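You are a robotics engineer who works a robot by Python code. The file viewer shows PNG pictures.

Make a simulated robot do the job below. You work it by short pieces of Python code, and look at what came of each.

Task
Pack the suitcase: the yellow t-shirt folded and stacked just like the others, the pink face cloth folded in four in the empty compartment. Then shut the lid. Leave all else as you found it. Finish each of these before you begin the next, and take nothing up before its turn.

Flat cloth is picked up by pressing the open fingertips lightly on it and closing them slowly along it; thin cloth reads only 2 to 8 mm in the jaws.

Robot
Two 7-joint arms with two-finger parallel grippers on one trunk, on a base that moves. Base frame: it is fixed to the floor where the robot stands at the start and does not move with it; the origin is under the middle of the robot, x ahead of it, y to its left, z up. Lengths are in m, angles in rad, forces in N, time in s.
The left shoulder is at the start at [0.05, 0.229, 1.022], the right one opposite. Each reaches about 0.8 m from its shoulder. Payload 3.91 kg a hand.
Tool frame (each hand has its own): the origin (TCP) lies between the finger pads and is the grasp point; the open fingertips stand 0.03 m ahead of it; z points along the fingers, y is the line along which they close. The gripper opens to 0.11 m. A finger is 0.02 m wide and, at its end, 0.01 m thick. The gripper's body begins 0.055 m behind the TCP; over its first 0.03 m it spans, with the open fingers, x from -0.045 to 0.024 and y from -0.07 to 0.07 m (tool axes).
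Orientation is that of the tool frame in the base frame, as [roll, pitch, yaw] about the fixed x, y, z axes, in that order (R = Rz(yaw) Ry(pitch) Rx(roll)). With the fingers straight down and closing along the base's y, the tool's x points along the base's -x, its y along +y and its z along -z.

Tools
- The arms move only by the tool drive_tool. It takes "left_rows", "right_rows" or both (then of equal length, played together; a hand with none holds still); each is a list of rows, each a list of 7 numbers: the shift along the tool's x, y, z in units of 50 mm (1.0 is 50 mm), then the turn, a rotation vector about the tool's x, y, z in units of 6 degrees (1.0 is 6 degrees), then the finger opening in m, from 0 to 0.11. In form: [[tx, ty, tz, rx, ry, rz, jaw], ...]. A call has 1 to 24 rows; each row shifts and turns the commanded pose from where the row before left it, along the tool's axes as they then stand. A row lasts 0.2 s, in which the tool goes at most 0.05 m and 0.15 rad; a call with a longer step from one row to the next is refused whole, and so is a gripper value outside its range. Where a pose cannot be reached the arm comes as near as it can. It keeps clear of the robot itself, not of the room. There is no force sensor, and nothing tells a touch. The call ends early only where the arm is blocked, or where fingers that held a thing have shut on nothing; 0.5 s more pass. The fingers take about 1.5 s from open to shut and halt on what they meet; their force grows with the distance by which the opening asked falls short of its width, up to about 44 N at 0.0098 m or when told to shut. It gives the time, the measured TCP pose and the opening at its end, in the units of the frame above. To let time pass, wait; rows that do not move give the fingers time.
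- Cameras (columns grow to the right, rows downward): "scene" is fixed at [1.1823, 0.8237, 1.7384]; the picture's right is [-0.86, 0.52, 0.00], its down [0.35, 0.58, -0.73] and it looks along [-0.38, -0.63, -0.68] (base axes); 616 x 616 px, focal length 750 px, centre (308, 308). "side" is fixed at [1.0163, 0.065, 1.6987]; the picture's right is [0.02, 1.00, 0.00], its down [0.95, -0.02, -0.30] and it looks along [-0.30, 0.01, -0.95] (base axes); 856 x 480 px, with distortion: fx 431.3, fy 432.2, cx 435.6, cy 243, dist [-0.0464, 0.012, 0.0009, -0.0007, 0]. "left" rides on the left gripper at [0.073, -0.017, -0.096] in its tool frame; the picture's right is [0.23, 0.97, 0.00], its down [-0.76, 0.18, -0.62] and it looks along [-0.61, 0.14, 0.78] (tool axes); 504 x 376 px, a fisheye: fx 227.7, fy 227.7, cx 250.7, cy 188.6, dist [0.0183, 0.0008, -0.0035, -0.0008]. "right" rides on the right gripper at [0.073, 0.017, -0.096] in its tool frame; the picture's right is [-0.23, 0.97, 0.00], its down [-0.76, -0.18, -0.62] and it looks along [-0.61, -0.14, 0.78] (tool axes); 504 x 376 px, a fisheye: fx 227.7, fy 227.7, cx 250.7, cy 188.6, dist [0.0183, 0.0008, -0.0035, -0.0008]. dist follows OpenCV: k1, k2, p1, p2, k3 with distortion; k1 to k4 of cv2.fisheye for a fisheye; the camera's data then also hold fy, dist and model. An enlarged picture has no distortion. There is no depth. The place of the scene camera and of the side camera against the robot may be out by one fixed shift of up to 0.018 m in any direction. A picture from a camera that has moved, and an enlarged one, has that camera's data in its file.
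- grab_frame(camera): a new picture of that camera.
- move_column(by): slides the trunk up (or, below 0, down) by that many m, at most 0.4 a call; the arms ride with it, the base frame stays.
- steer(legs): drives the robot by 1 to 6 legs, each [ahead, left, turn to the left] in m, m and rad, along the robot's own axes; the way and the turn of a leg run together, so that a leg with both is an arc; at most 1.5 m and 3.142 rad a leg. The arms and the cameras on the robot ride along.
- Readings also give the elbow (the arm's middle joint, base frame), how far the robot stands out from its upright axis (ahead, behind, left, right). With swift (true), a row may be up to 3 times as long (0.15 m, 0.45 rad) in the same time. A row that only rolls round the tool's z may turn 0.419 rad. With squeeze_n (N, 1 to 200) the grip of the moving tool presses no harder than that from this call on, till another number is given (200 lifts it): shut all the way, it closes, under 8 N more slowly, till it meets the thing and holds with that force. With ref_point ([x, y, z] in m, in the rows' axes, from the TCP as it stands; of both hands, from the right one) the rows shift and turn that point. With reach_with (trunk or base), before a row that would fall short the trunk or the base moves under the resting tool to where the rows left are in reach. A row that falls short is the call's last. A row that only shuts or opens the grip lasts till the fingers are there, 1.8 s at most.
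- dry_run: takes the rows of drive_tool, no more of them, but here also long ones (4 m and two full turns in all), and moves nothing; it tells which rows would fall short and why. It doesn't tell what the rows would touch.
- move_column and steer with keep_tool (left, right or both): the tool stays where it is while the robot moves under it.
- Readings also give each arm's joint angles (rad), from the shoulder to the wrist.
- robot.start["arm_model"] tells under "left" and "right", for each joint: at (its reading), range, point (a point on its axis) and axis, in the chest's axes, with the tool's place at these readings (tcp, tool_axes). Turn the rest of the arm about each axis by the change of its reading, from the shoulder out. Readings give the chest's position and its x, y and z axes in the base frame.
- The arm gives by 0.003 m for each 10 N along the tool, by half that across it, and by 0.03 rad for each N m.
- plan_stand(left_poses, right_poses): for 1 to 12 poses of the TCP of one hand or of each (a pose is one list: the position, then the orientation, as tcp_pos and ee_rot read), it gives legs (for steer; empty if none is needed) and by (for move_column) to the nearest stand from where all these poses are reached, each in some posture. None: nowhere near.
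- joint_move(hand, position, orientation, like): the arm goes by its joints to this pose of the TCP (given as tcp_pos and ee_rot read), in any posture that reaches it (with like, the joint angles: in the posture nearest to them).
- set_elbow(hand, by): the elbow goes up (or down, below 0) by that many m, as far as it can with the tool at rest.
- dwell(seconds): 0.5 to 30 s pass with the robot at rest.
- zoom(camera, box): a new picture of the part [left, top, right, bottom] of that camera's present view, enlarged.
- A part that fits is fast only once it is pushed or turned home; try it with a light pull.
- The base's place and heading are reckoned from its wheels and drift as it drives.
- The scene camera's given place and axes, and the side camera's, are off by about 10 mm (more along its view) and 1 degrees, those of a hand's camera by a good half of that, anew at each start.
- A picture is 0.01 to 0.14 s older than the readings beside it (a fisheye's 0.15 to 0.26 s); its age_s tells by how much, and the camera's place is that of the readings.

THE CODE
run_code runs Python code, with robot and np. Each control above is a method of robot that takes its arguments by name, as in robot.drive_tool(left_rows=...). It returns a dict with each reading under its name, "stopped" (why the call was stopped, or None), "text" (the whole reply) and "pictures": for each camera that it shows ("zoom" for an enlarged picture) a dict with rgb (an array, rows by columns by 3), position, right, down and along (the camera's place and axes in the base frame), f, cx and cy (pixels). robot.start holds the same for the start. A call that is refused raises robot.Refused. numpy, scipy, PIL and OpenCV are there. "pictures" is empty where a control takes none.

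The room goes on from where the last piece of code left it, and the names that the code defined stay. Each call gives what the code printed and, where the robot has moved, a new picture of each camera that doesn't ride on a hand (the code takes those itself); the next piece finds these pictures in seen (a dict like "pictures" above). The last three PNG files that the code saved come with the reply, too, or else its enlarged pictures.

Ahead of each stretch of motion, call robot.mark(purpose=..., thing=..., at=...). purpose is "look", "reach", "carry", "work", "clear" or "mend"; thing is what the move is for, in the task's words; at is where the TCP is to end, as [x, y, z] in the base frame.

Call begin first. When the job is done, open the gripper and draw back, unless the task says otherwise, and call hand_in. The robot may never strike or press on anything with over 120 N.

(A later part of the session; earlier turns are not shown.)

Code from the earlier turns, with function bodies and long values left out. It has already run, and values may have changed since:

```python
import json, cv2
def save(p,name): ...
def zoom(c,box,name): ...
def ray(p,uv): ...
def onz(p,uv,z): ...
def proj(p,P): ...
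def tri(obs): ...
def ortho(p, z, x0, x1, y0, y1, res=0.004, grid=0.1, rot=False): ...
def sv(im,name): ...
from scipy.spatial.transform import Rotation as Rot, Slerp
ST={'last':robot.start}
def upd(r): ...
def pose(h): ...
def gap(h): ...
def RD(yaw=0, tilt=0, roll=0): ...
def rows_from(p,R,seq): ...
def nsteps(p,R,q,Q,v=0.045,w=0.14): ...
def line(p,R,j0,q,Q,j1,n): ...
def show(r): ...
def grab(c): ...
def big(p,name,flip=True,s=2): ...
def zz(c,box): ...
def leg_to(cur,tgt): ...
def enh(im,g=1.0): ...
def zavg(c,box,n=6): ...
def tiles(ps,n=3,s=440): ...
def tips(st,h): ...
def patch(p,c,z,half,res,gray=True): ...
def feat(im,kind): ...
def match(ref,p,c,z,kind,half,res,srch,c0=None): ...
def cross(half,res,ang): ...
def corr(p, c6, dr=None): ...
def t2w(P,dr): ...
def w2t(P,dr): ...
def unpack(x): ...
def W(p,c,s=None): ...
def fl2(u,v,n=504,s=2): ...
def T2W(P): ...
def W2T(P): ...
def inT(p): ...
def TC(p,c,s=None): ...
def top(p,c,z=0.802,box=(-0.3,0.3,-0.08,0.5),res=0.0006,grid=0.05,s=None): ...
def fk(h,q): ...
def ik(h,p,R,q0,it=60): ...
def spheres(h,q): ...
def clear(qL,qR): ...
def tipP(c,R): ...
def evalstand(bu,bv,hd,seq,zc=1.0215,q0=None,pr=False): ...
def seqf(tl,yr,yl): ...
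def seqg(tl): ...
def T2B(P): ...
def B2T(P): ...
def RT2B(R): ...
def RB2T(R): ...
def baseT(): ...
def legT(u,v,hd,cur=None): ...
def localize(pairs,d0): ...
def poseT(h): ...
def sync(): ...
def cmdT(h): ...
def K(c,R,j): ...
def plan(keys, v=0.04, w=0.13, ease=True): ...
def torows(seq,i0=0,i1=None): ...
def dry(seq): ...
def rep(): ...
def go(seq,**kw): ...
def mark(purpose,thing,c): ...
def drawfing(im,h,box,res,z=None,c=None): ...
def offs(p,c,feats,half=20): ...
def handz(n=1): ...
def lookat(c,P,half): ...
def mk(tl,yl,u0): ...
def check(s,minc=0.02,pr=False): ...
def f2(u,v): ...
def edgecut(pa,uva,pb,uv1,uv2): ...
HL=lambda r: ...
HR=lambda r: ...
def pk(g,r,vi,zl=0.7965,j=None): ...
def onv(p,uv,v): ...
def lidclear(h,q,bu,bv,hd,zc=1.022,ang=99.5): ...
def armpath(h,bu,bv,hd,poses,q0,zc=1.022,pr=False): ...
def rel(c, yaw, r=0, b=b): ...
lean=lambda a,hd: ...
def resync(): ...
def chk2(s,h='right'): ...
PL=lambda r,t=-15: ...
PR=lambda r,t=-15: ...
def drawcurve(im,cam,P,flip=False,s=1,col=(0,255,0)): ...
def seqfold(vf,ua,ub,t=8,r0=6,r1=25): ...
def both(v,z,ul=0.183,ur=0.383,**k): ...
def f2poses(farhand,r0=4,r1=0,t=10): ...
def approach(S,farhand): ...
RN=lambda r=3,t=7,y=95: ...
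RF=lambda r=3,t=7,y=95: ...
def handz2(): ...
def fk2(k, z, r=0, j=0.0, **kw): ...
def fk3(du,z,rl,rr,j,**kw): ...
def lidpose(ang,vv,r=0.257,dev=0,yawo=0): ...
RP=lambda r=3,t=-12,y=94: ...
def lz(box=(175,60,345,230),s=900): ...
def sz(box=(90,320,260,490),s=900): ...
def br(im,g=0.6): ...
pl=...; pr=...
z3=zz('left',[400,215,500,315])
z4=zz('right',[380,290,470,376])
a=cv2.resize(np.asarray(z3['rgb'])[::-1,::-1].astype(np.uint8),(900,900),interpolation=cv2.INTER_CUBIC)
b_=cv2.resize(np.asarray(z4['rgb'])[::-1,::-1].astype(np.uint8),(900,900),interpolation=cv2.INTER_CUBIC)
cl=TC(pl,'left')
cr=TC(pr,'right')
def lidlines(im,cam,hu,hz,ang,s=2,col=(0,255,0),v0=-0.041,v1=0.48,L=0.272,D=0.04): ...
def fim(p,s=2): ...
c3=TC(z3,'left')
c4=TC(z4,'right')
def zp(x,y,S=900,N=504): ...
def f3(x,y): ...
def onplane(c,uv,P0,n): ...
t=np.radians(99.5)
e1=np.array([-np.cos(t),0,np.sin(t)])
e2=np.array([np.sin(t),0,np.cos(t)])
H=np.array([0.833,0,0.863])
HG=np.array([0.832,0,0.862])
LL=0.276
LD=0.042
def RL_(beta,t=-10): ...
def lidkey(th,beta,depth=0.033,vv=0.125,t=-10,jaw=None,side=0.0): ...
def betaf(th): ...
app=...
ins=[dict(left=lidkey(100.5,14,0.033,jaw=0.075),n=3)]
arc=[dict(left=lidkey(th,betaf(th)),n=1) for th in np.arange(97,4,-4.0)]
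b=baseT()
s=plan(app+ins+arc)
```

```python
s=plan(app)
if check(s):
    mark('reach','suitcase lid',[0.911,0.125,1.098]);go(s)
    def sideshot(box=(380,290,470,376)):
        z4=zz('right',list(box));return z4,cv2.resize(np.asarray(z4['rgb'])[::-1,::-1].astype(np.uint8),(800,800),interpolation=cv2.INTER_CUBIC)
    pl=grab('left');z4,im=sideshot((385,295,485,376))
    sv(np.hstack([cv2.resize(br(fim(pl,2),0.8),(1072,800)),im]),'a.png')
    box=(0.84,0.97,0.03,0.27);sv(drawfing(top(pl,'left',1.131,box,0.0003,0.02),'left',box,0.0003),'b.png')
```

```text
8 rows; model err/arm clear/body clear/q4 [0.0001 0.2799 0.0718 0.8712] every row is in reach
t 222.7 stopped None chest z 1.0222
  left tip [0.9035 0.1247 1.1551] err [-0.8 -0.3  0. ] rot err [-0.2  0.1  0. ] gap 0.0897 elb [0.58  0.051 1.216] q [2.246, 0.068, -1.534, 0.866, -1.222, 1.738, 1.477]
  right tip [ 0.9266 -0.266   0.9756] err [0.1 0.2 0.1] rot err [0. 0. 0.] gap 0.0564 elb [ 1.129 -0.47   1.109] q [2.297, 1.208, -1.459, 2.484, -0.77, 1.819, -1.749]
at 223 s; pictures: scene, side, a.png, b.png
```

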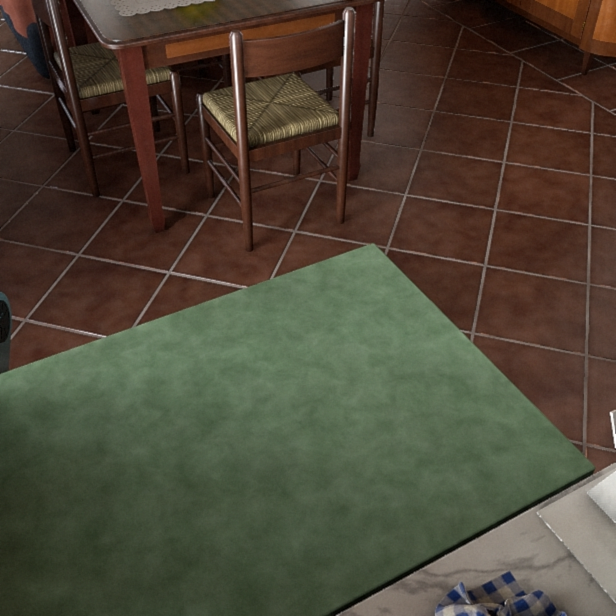

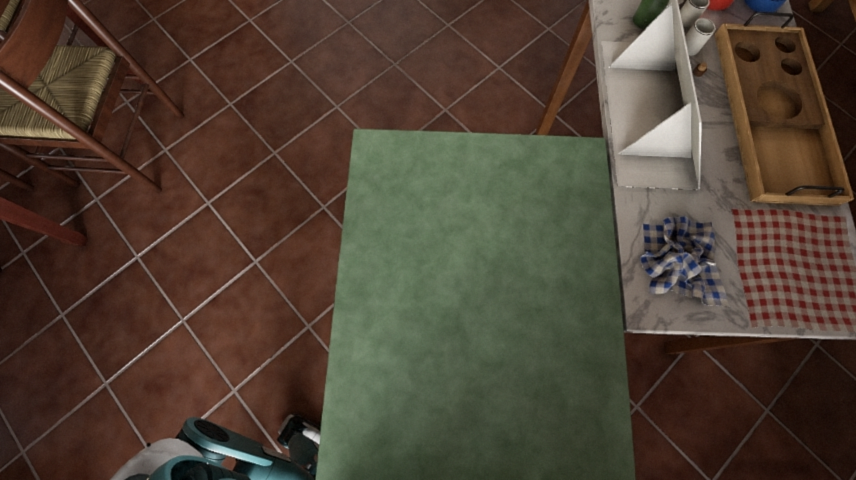

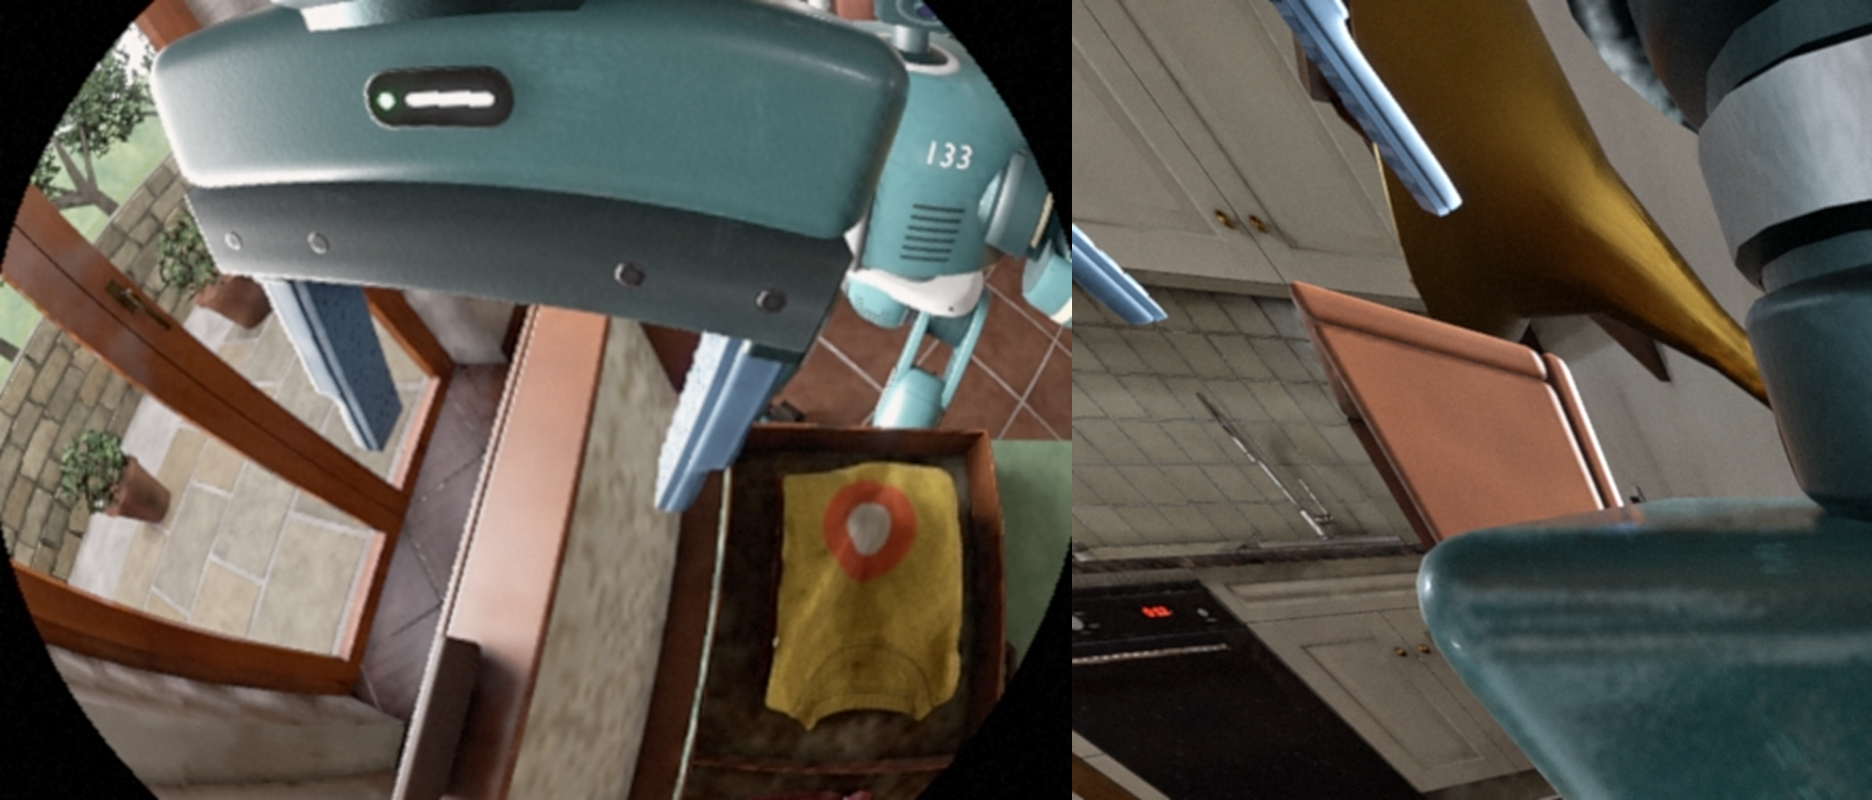

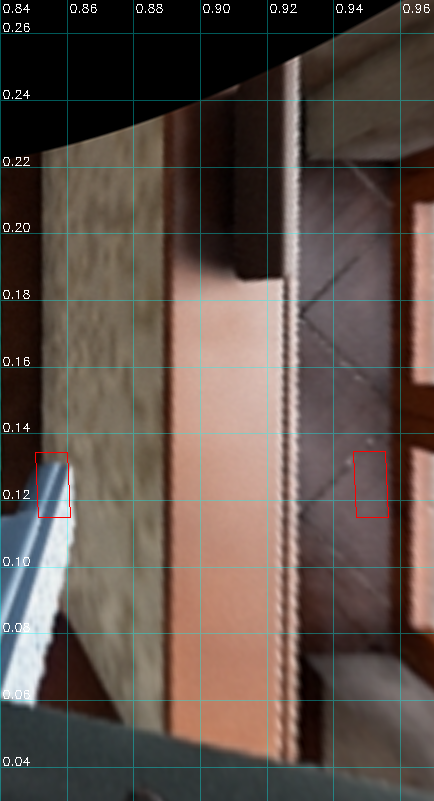

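```python
HG=np.array([0.836,0,0.862]);LL=0.277;LD=0.041
def tf(th): return np.interp(th,[55,100],[0,-10])
ins=[dict(left=lidkey(101,14,0.033,jaw=0.068),n=3),dict(left=lidkey(100,14.5,0.033,jaw=0.054),n=1)]
ths=list(np.arange(97,54,-4.0))
arc=[dict(left=lidkey(th,betaf(th),t=tf(th)),n=1) for th in ths]
for k in arc: k['left']=K(k['left'][0],k['left'][1],0.052)
s=plan(ins+arc)
if check(s):
    go({'left':s['left'][:3]})
    mark('work','suitcase lid',lidkey(4,72)[0])
    go({'left':s['left'][3:]})
    pl=grab('left');pr=grab('right');big(pl,'l.png')
    z4,im=sideshot((385,150,503,376));sv(br(np.asarray(z4['rgb'])[::-1,::-1].astype(np.uint8),0.8),'a.png');big(pr,'r.png')
```

```text
15 rows; model err/arm clear/body clear/q4 [0.0001 0.2726 0.0718 0.9149] every row is in reach
t 223.7 stopped None chest z 1.0222
  left tip [0.9167 0.1242 1.0984] err [-0.3 -0.8  0.5] rot err [ 0.1 -0.  -0.1] gap 0.0678 elb [0.586 0.065 1.196] q [2.168, 0.077, -1.573, 0.983, -1.253, 1.674, 1.539]
  right tip [ 0.9266 -0.2661  0.9755] err [0.1 0.1 0. ] rot err [0. 0. 0.] gap 0.0564 elb [ 1.129 -0.47   1.109] q [2.297, 1.208, -1.459, 2.484, -0.77, 1.819, -1.749]
t 226.6 stopped None chest z 1.0217
  left tip [0.7233 0.125  1.08  ] err [-0.2 -0.  -0.2] rot err [ 0.2  0.1 -0. ] gap 0.0522 elb [0.317 0.112 1.107] q [2.058, 1.033, -1.379, 1.925, -1.11, 1.339, 1.597]
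  right tip [ 0.9268 -0.266   0.9755] err [ 0.2  0.1 -0. ] rot err [0.1 0.1 0. ] gap 0.0564 elb [ 1.129 -0.47   1.109] q [2.299, 1.208, -1.457, 2.482, -0.768, 1.819, -1.749]
at 227 s; pictures: scene, side, l.png, a.png, r.png
```

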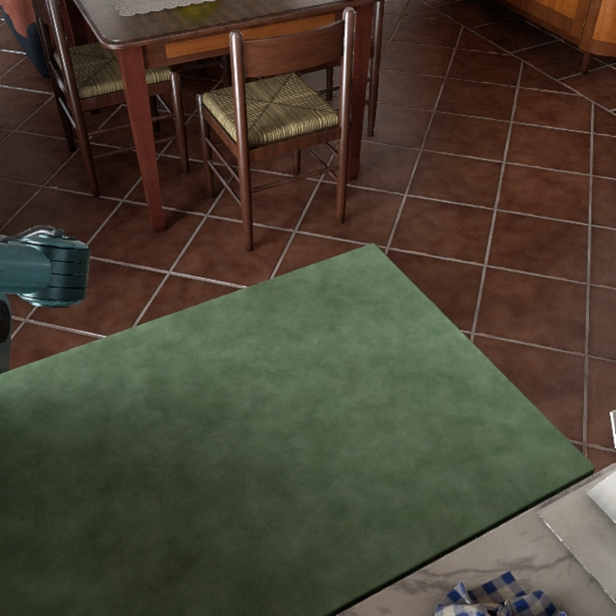

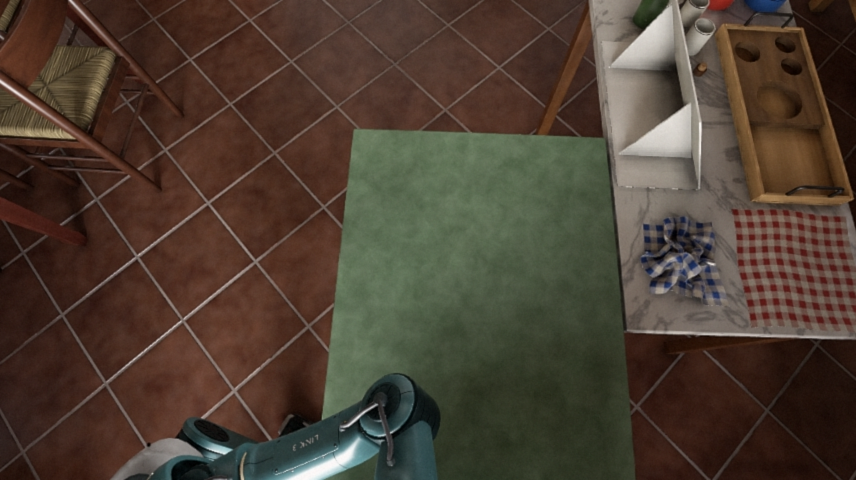

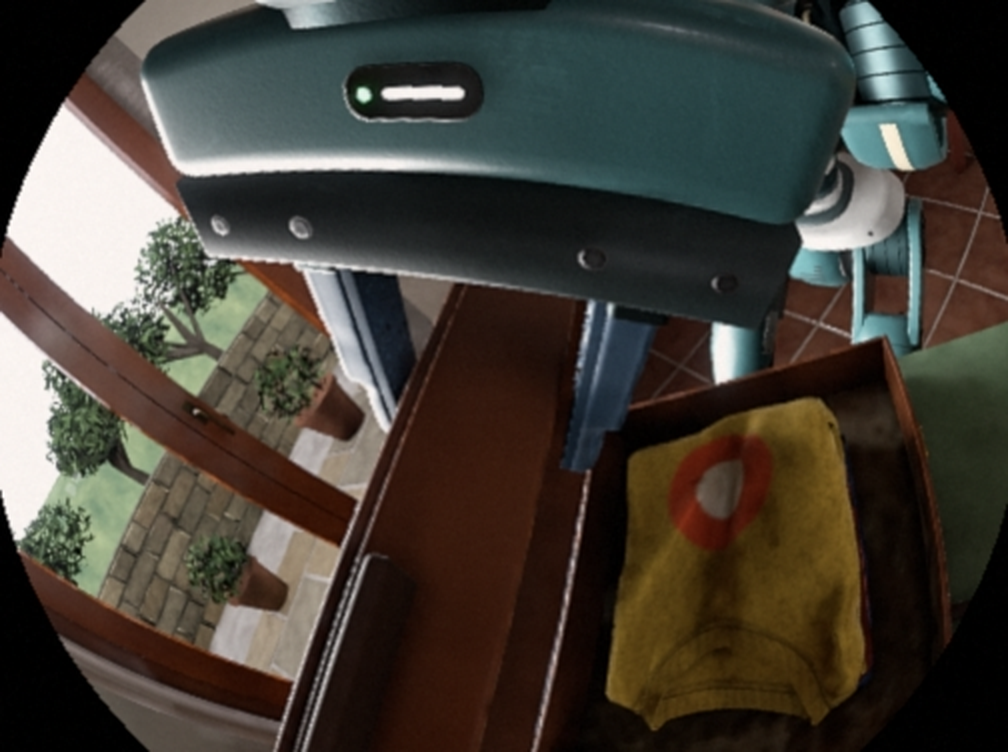

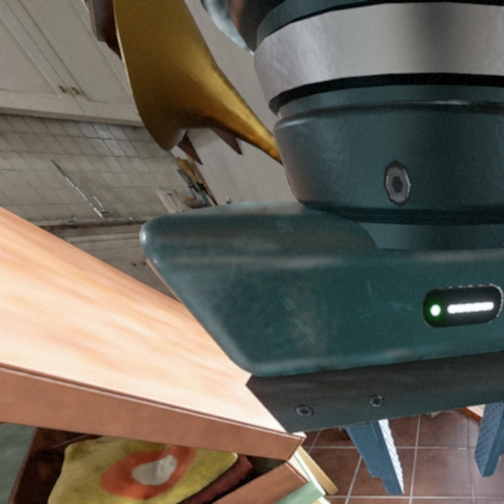

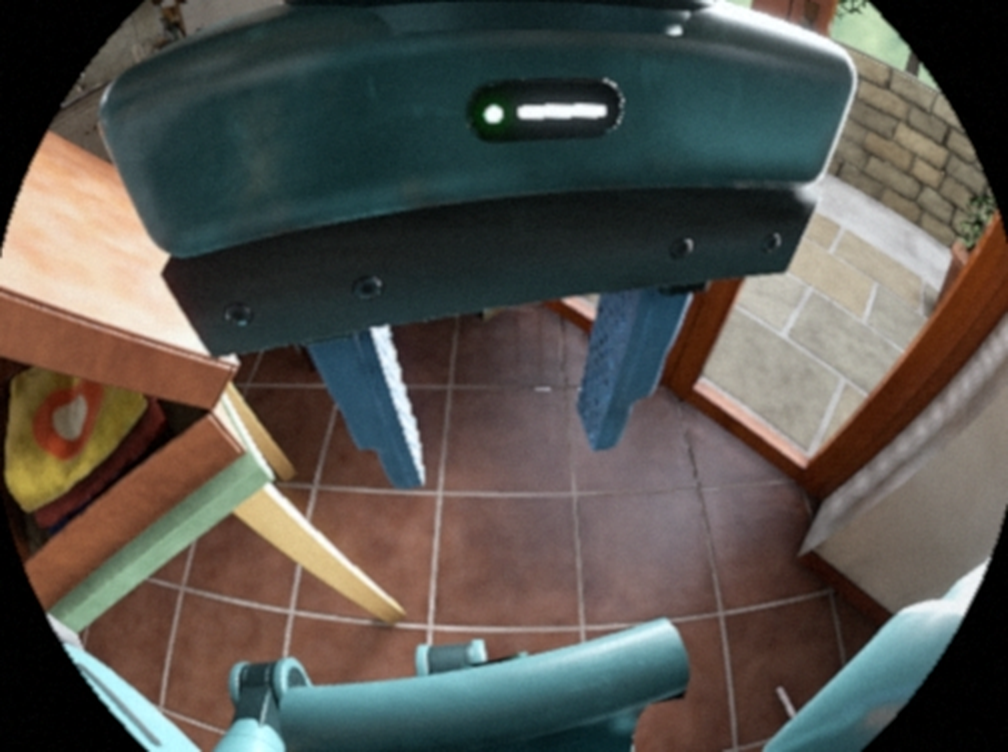

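```python
a0=br(lz((180,80,340,240),800),0.6)
ths=list(np.arange(53,12,-4.0))+[10,8]
arc=[dict(left=lidkey(th,betaf(th),depth=float(np.interp(th,[8,30],[0.028,0.033])),t=0),n=1) for th in ths]
for k in arc: k['left']=K(k['left'][0],k['left'][1],0.052 if k['left'][2]<0.0535 else 0.057)
s=plan(arc)
b=baseT();Rb=Rot.from_euler('z',b[2],degrees=True);q=np.array(ST['last']['left_joint angles'])
for c,R,j in s['left'][::3]+[s['left'][-1]]:
    q,e=ik('left',Rb.inv().apply(tipP(c,R)-[b[0],b[1],1.022]),(Rb.inv()*R).as_matrix(),q);S=spheres('left',q);P=Rb.apply(S[:,:3])+[b[0],b[1],1.022];print(c.round(3),j,'elbow',P[6].round(3),'low',(P[:-1,2]-S[:-1,3]).min().round(3),q.round(2))
if check(s):
    go(s)
    pl=grab('left');pr=grab('right');big(pl,'l.png');big(pr,'r.png')
    sv(np.hstack([a0,br(lz((180,80,340,240),800),0.6)]),'a.png')
```

```text
[0.708 0.125 1.071] 0.052 elbow [0.295 0.104 1.093] low 0.962 [ 2.03  1.12 -1.37  1.99 -1.1   1.29  1.56]
[0.665 0.125 1.038] 0.052 elbow [0.234 0.065 1.052] low 0.962 [ 1.92  1.39 -1.36  2.15 -1.06  1.14  1.41]
[0.632 0.125 0.997] 0.052 elbow [0.188 0.009 1.024] low 0.962 [ 1.81  1.64 -1.43  2.26 -0.97  0.95  1.15]
[0.605 0.125 0.952] 0.057 elbow [ 0.162 -0.044  1.011] low 0.931 [ 1.73  1.84 -1.6   2.31 -0.81  0.78  0.77]
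[0.592 0.125 0.914] 0.057 elbow [ 0.155 -0.066  1.003] low 0.882 [ 1.73  1.92 -1.81  2.29 -0.65  0.7   0.43]
[0.592 0.125 0.914] 0.057 elbow [ 0.155 -0.066  1.003] low 0.882 [ 1.73  1.92 -1.81  2.29 -0.65  0.7   0.43]
13 rows; model err/arm clear/body clear/q4 [0.     0.338  0.0719 1.9848] every row is in reach
t 229.7 stopped None chest z 1.0229
  left tip [0.5922 0.1248 0.9139] err [ 0.2 -0.2 -0.5] rot err [ 0.2 -0.2  0.2] gap 0.0576 elb [ 0.155 -0.068  0.997] q [1.798, 1.923, -1.866, 2.293, -0.682, 0.702, 0.445]
  right tip [ 0.9266 -0.266   0.9755] err [0.1 0.2 0. ] rot err [0. 0. 0.] gap 0.0564 elb [ 1.129 -0.471  1.109] q [2.295, 1.21, -1.459, 2.487, -0.773, 1.815, -1.749]
at 230 s; pictures: scene, side, l.png, r.png, a.png
```

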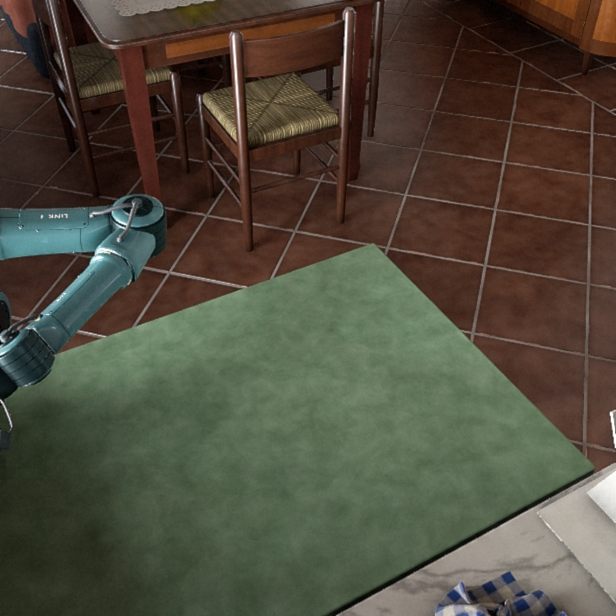

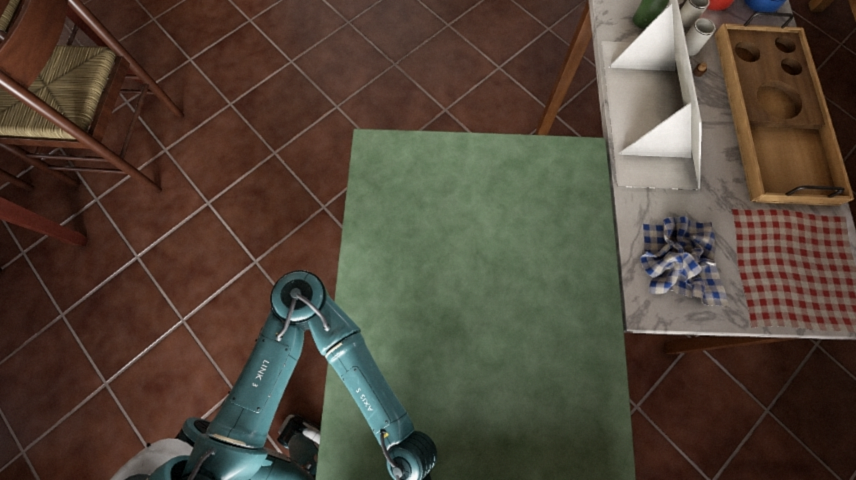

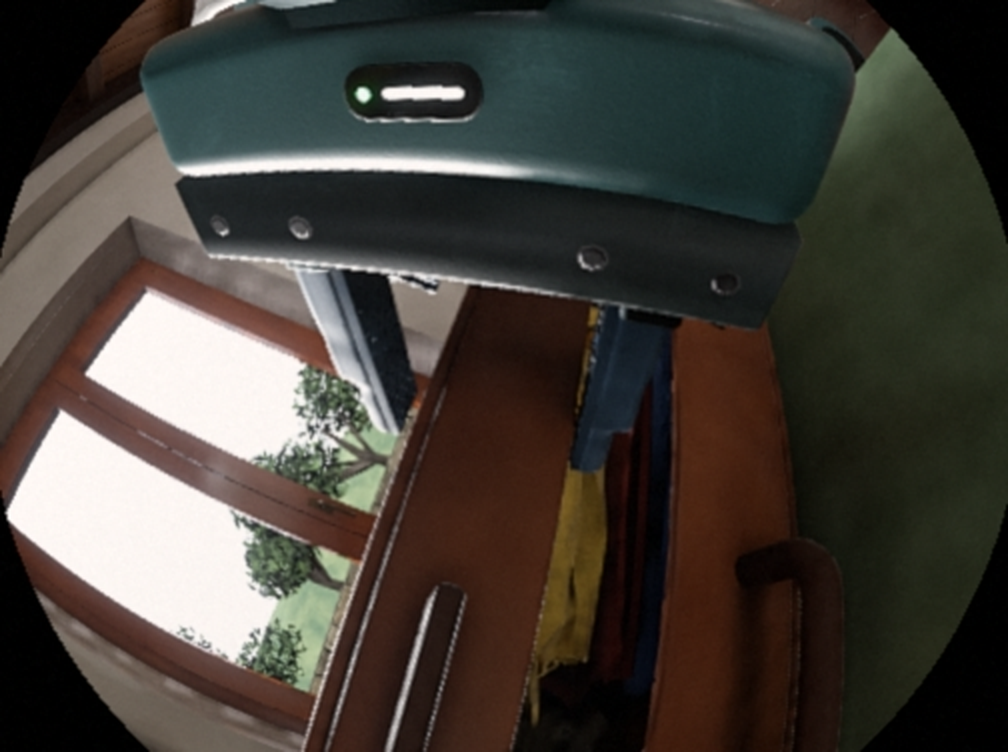

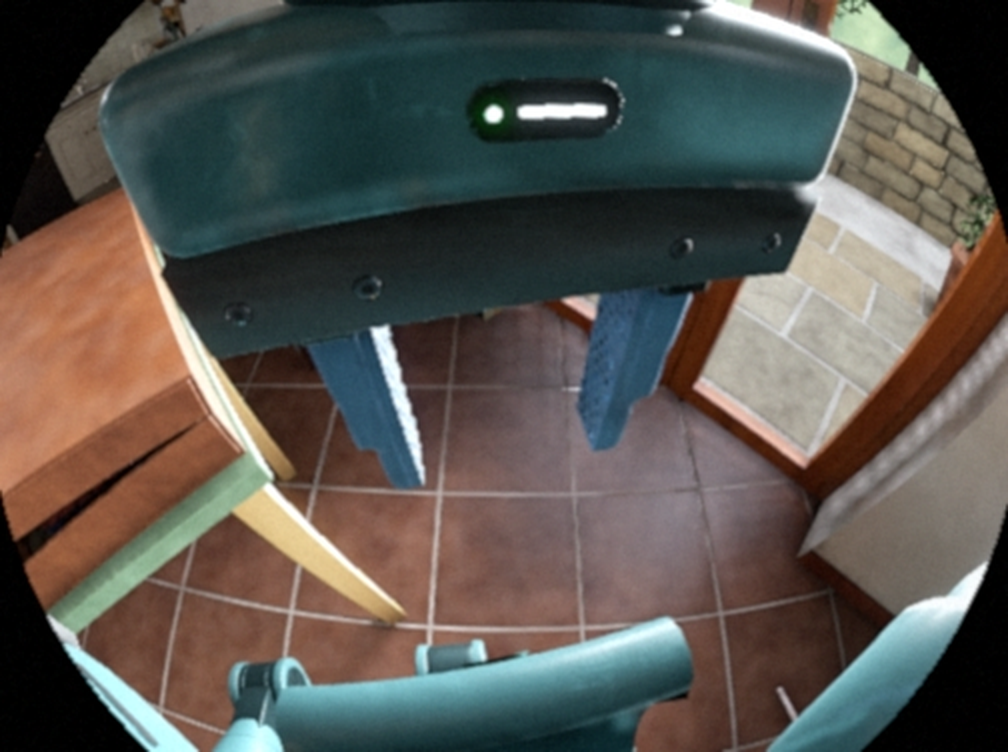

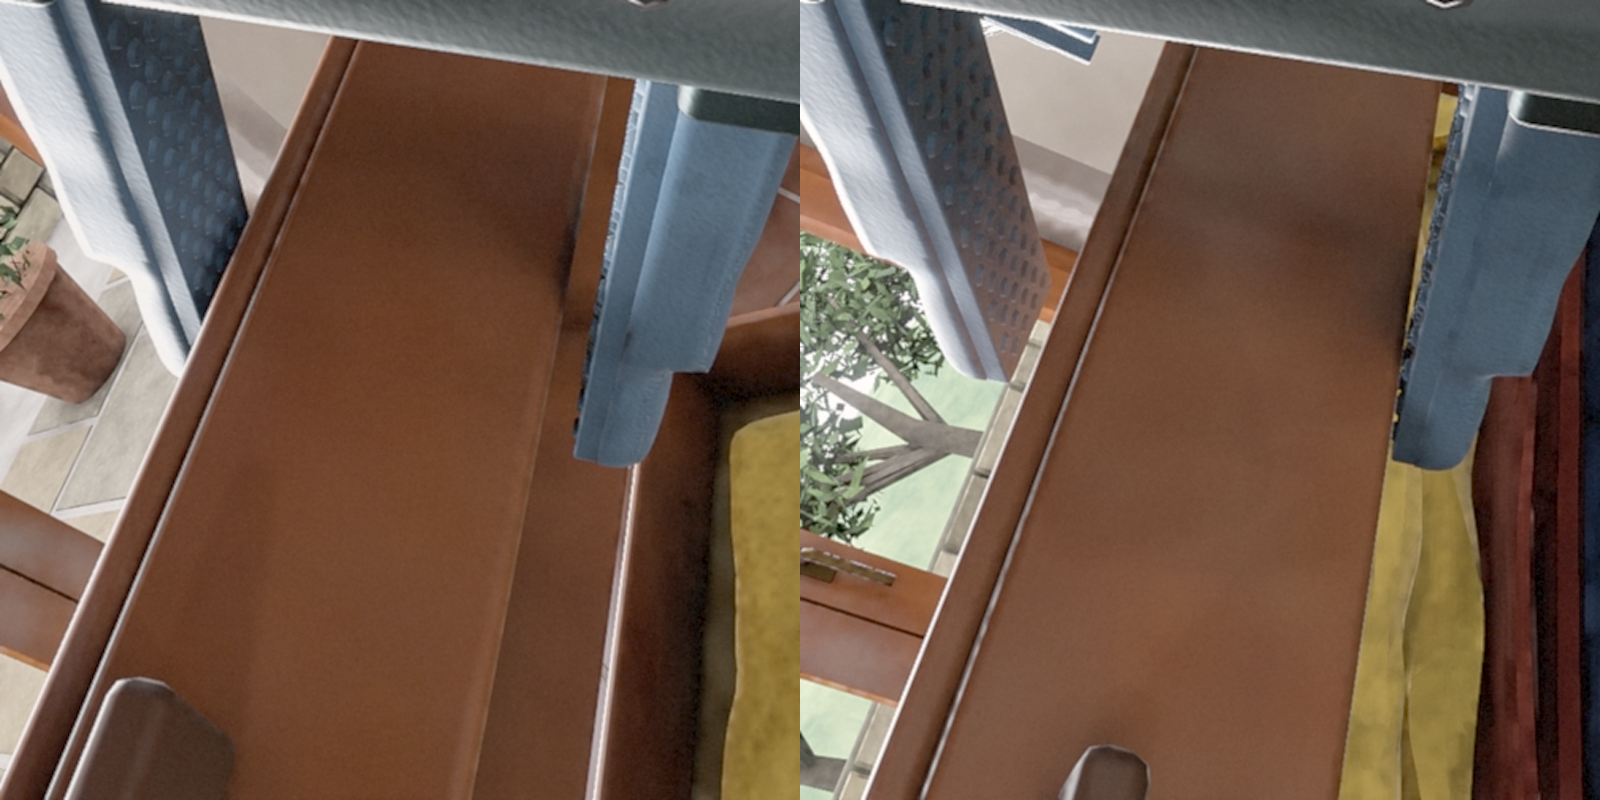

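```python
cl=TC(pl,'left');print(cl['position'])
for uu in(0.552,0.556,0.560):
    print(uu,[onplane(cl,f2(*uv),np.array([uu,0,0]),np.array([1.,0,0])).round(4) for uv in[(673,420),(668,600),(790,480),(555,560),(576,440)]])
```

```text
[0.4585 0.2005 0.9377]
0.552 [array([0.552 , 0.1231, 0.8668]), array([0.552 , 0.1765, 0.8649]), array([0.552 , 0.1267, 0.812 ]), array([0.552 , 0.1736, 0.8975]), array([0.552 , 0.1418, 0.8976])]
0.556 [array([0.556 , 0.1197, 0.8638]), array([0.556 , 0.1754, 0.8618]), array([0.556 , 0.1235, 0.8066]), array([0.556 , 0.1725, 0.8958]), array([0.556 , 0.1393, 0.8958])]
0.56 [array([0.56  , 0.1164, 0.8607]), array([0.56  , 0.1744, 0.8586]), array([0.56  , 0.1203, 0.8012]), array([0.56  , 0.1713, 0.894 ]), array([0.56  , 0.1368, 0.8941])]
at 230 s; pictures: none, as the robot has not moved
```

```python
def lowkey(u,z,beta,j=0.057,vv=0.125):
    B=np.radians(beta);return K([u+j/2*np.cos(B),vv,z+j/2*np.sin(B)],RL_(beta,0),j)
s=plan([dict(left=lowkey(0.578,0.8745,74),n=2),dict(left=lowkey(0.566,0.872,76),n=2),dict(left=lowkey(0.548,0.870,76),n=3),dict(left=lowkey(0.515,0.878,74),n=2)])
if check(s):
    go({'left':s['left'][:4]})
    mark('clear','suitcase lid',s['left'][-1][0])
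    go({'left':s['left'][4:]})
    pl=grab('left');pr=grab('right');big(pl,'l.png')
    z5=zz('right',[370,60,503,200])
    sv(np.hstack([br(lz((130,20,340,230),800),0.6),cv2.resize(np.asarray(z5['rgb'])[::-1,::-1].astype(np.uint8),(800,800),interpolation=cv2.INTER_CUBIC)]),'a.png')
```

```text
9 rows; model err/arm clear/body clear/q4 [0.0007 0.338  0.0721 2.179 ] every row is in reach
t 230.9 stopped None chest z 1.0229
  left tip [0.5735 0.1251 0.8992] err [ 0.6  0.1 -0.4] rot err [-0.1 -0.1 -0.2] gap 0.0576 elb [ 0.151 -0.089  0.98 ] q [1.876, 2.002, -2.051, 2.234, -0.499, 0.745, 0.152]
  right tip [ 0.9267 -0.2658  0.9755] err [0.2 0.3 0. ] rot err [0. 0. 0.] gap 0.0564 elb [ 1.129 -0.471  1.11 ] q [2.295, 1.21, -1.459, 2.487, -0.773, 1.815, -1.751]
t 232.3 stopped None chest z 1.0229
  left tip [0.5224 0.1247 0.9055] err [-0.5 -0.3  0.1] rot err [ 0.1 -0.1 -0.1] gap 0.0573 elb [ 0.146 -0.125  0.98 ] q [1.824, 2.121, -1.923, 2.176, -0.503, 0.942, 0.161]
  right tip [ 0.9267 -0.2661  0.9754] err [ 0.1  0.  -0.1] rot err [0.1 0.1 0. ] gap 0.0564 elb [ 1.129 -0.471  1.11 ] q [2.295, 1.21, -1.461, 2.487, -0.773, 1.815, -1.749]
at 232 s; pictures: scene, side, l.png, a.png
```

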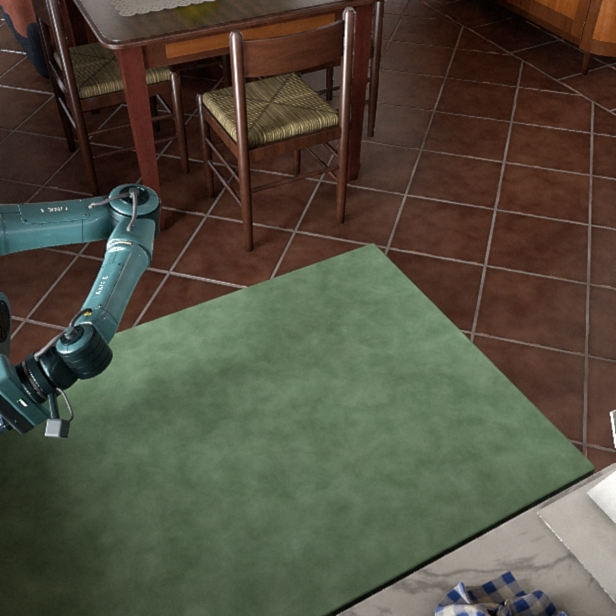

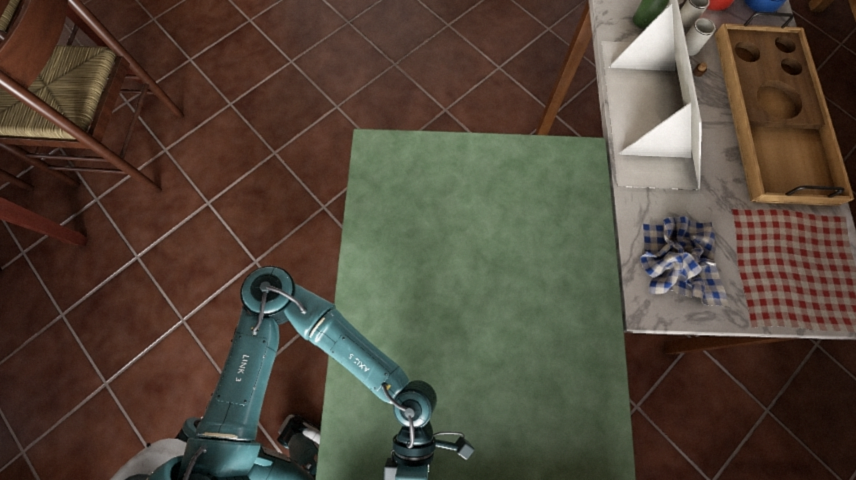

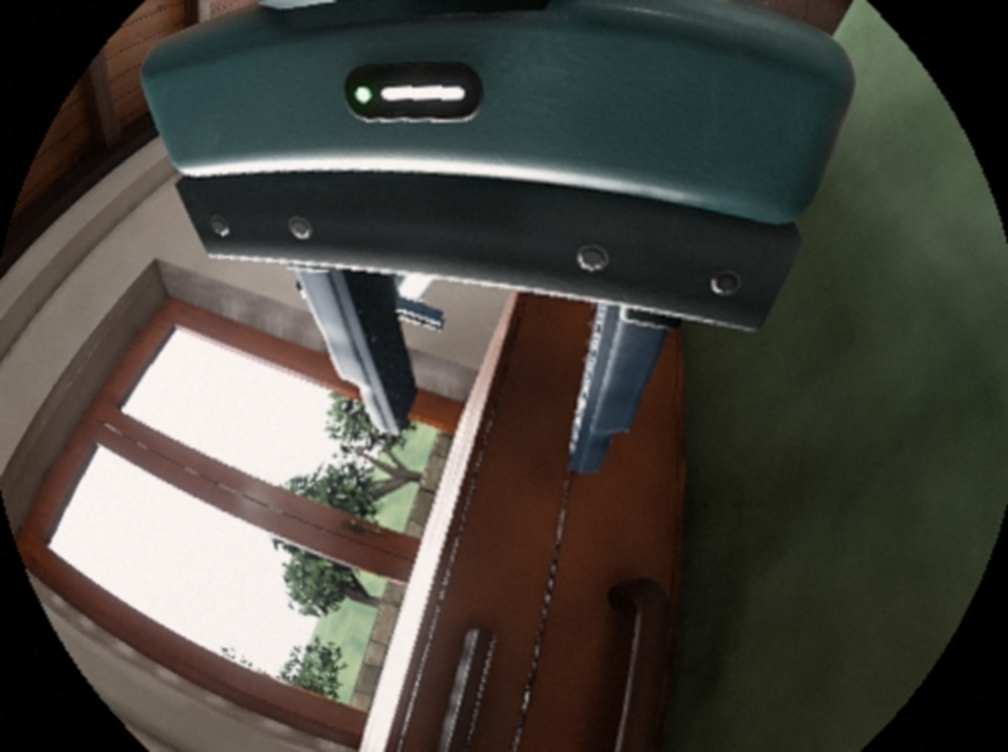

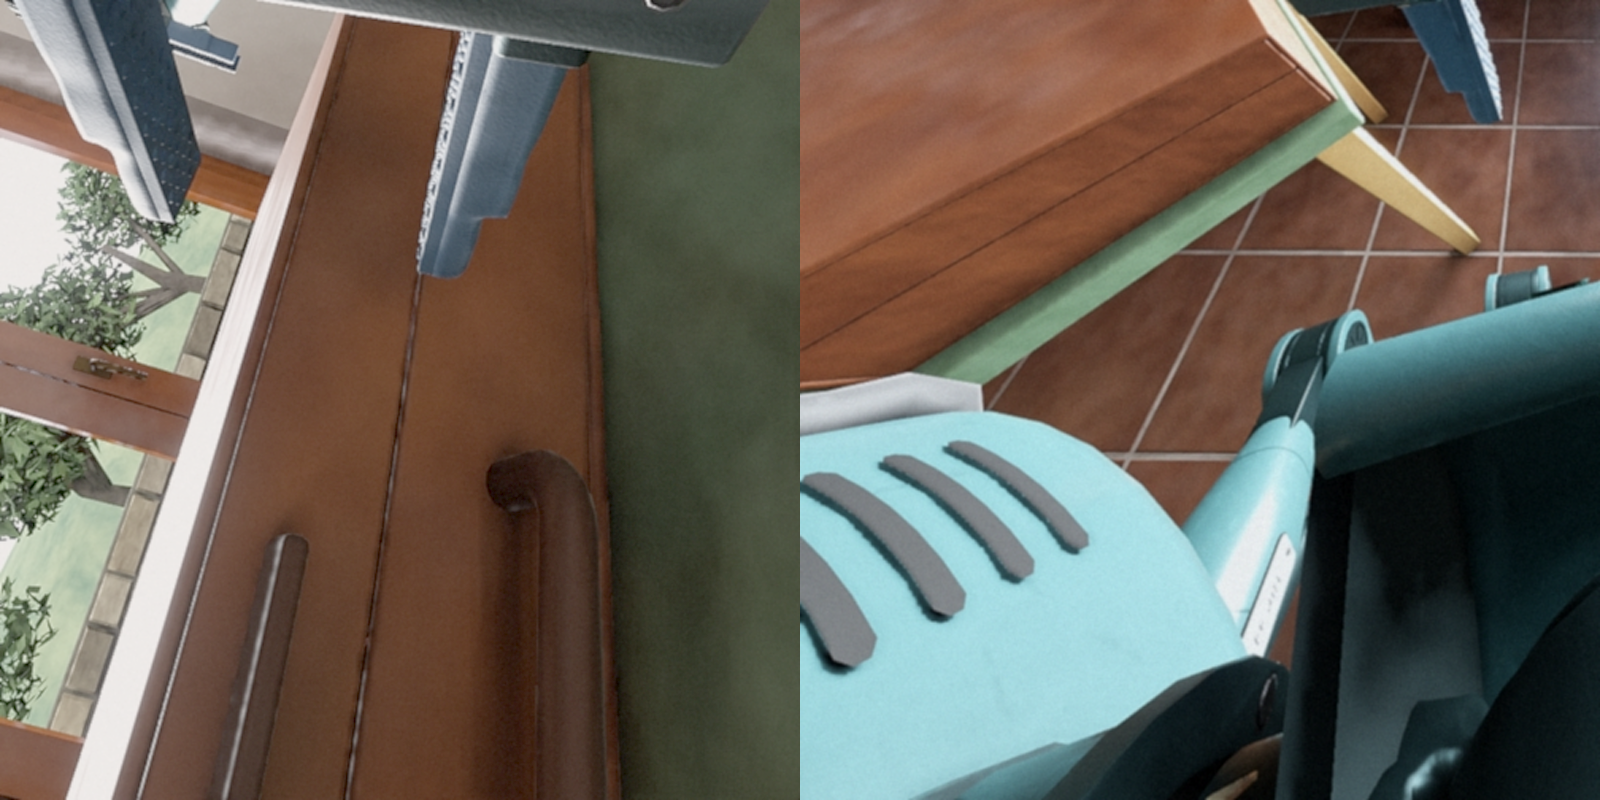

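```python
s=plan([dict(left=K([0.47,0.125,0.95],RL_(58,0),0.08),n=3),dict(left=K([0.43,0.125,1.02],RL_(40,0),0.09),n=4)])
if check(s):
    mark('clear','suitcase lid',[0.43,0.125,1.02]);go(s)
    pl=grab('left');pr=grab('right');sv(br(fim(pl,2),0.75),'l.png');big(pr,'r.png')
    sv(br(top(pl,'left',0.902,(0.48,0.92,-0.12,0.54),0.0008,0.05),0.75),'a.png')
```

```text
7 rows; model err/arm clear/body clear/q4 [0.0008 0.338  0.072  1.9986] every row is in reach
t 234.3 stopped None chest z 1.0186
  left tip [0.4298 0.1251 1.0198] err [-0.2  0.1 -0.2] rot err [-0.   0.1  0.1] gap 0.09 elb [ 0.149 -0.087  1.027] q [1.597, 1.969, -0.99, 1.993, -0.773, 1.635, 0.831]
  right tip [ 0.9267 -0.266   0.9754] err [ 0.2  0.1 -0.1] rot err [0. 0. 0.] gap 0.0564 elb [ 1.129 -0.47   1.107] q [2.304, 1.204, -1.454, 2.475, -0.761, 1.824, -1.749]
at 234 s; pictures: scene, side, l.png, r.png, a.png
```

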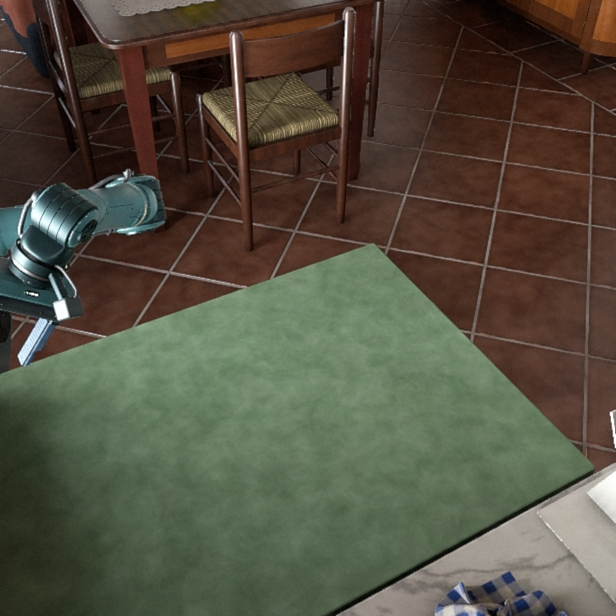

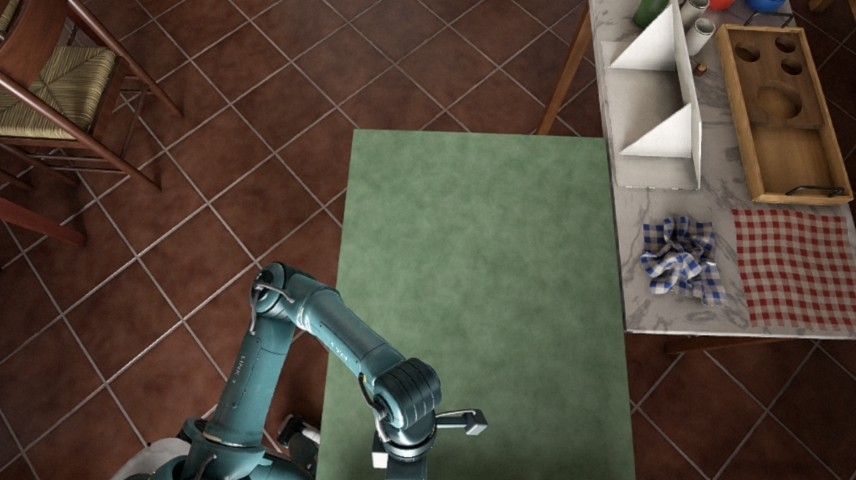

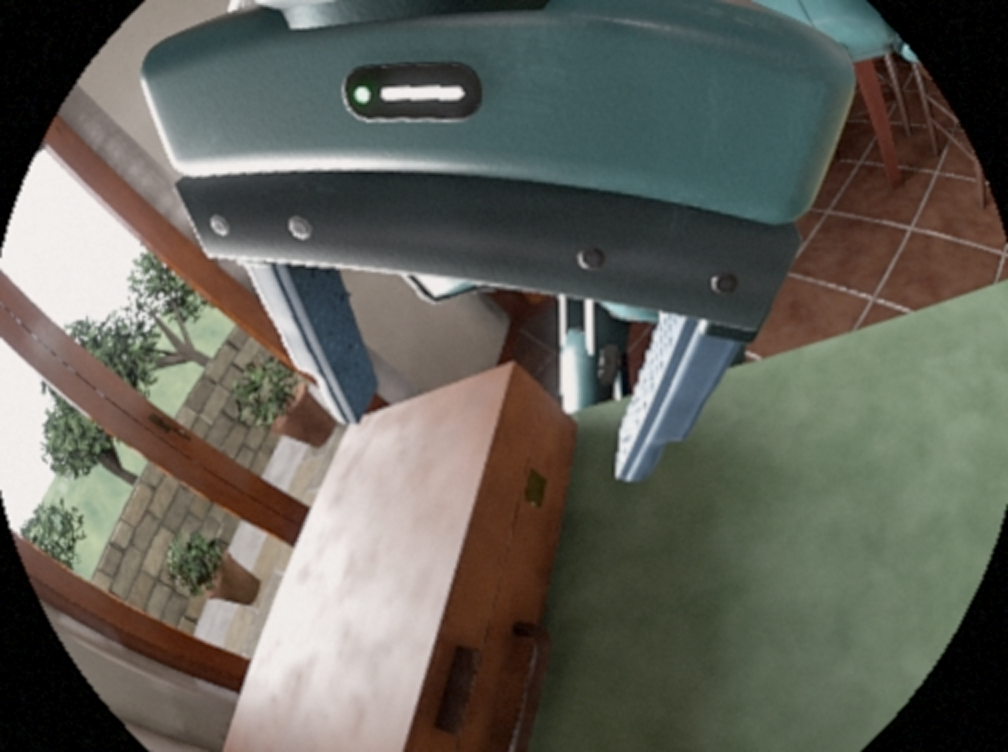

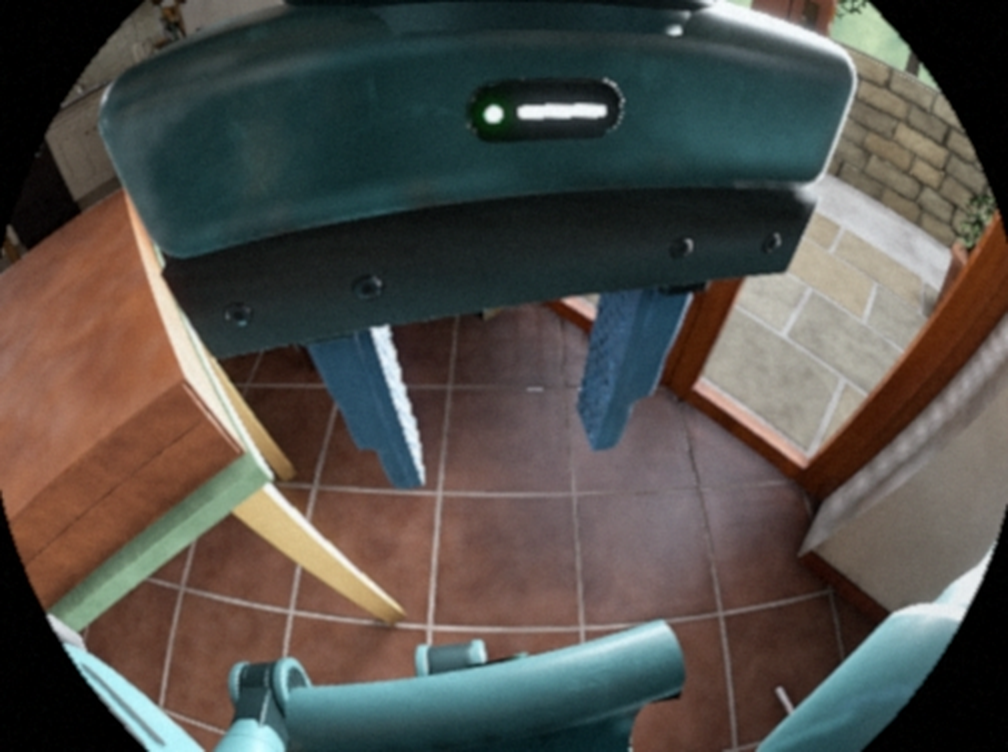

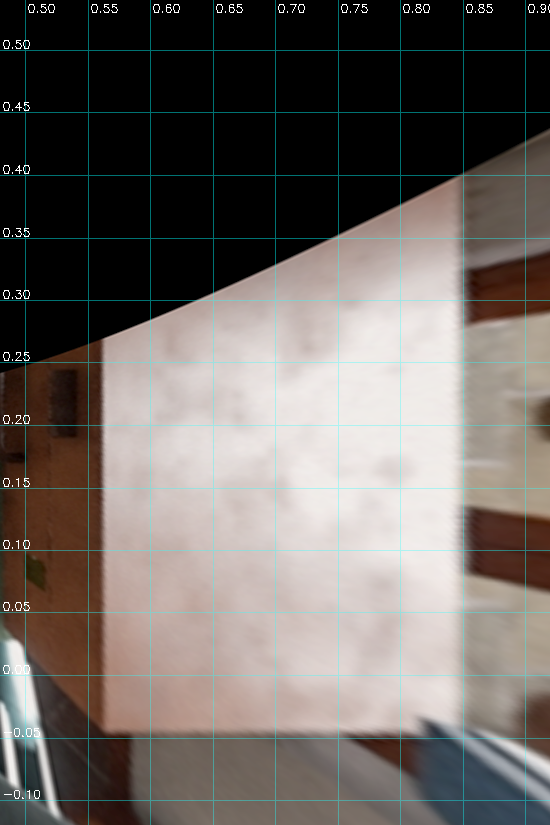

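Request:
hand_in()

```text
Handed in.
```

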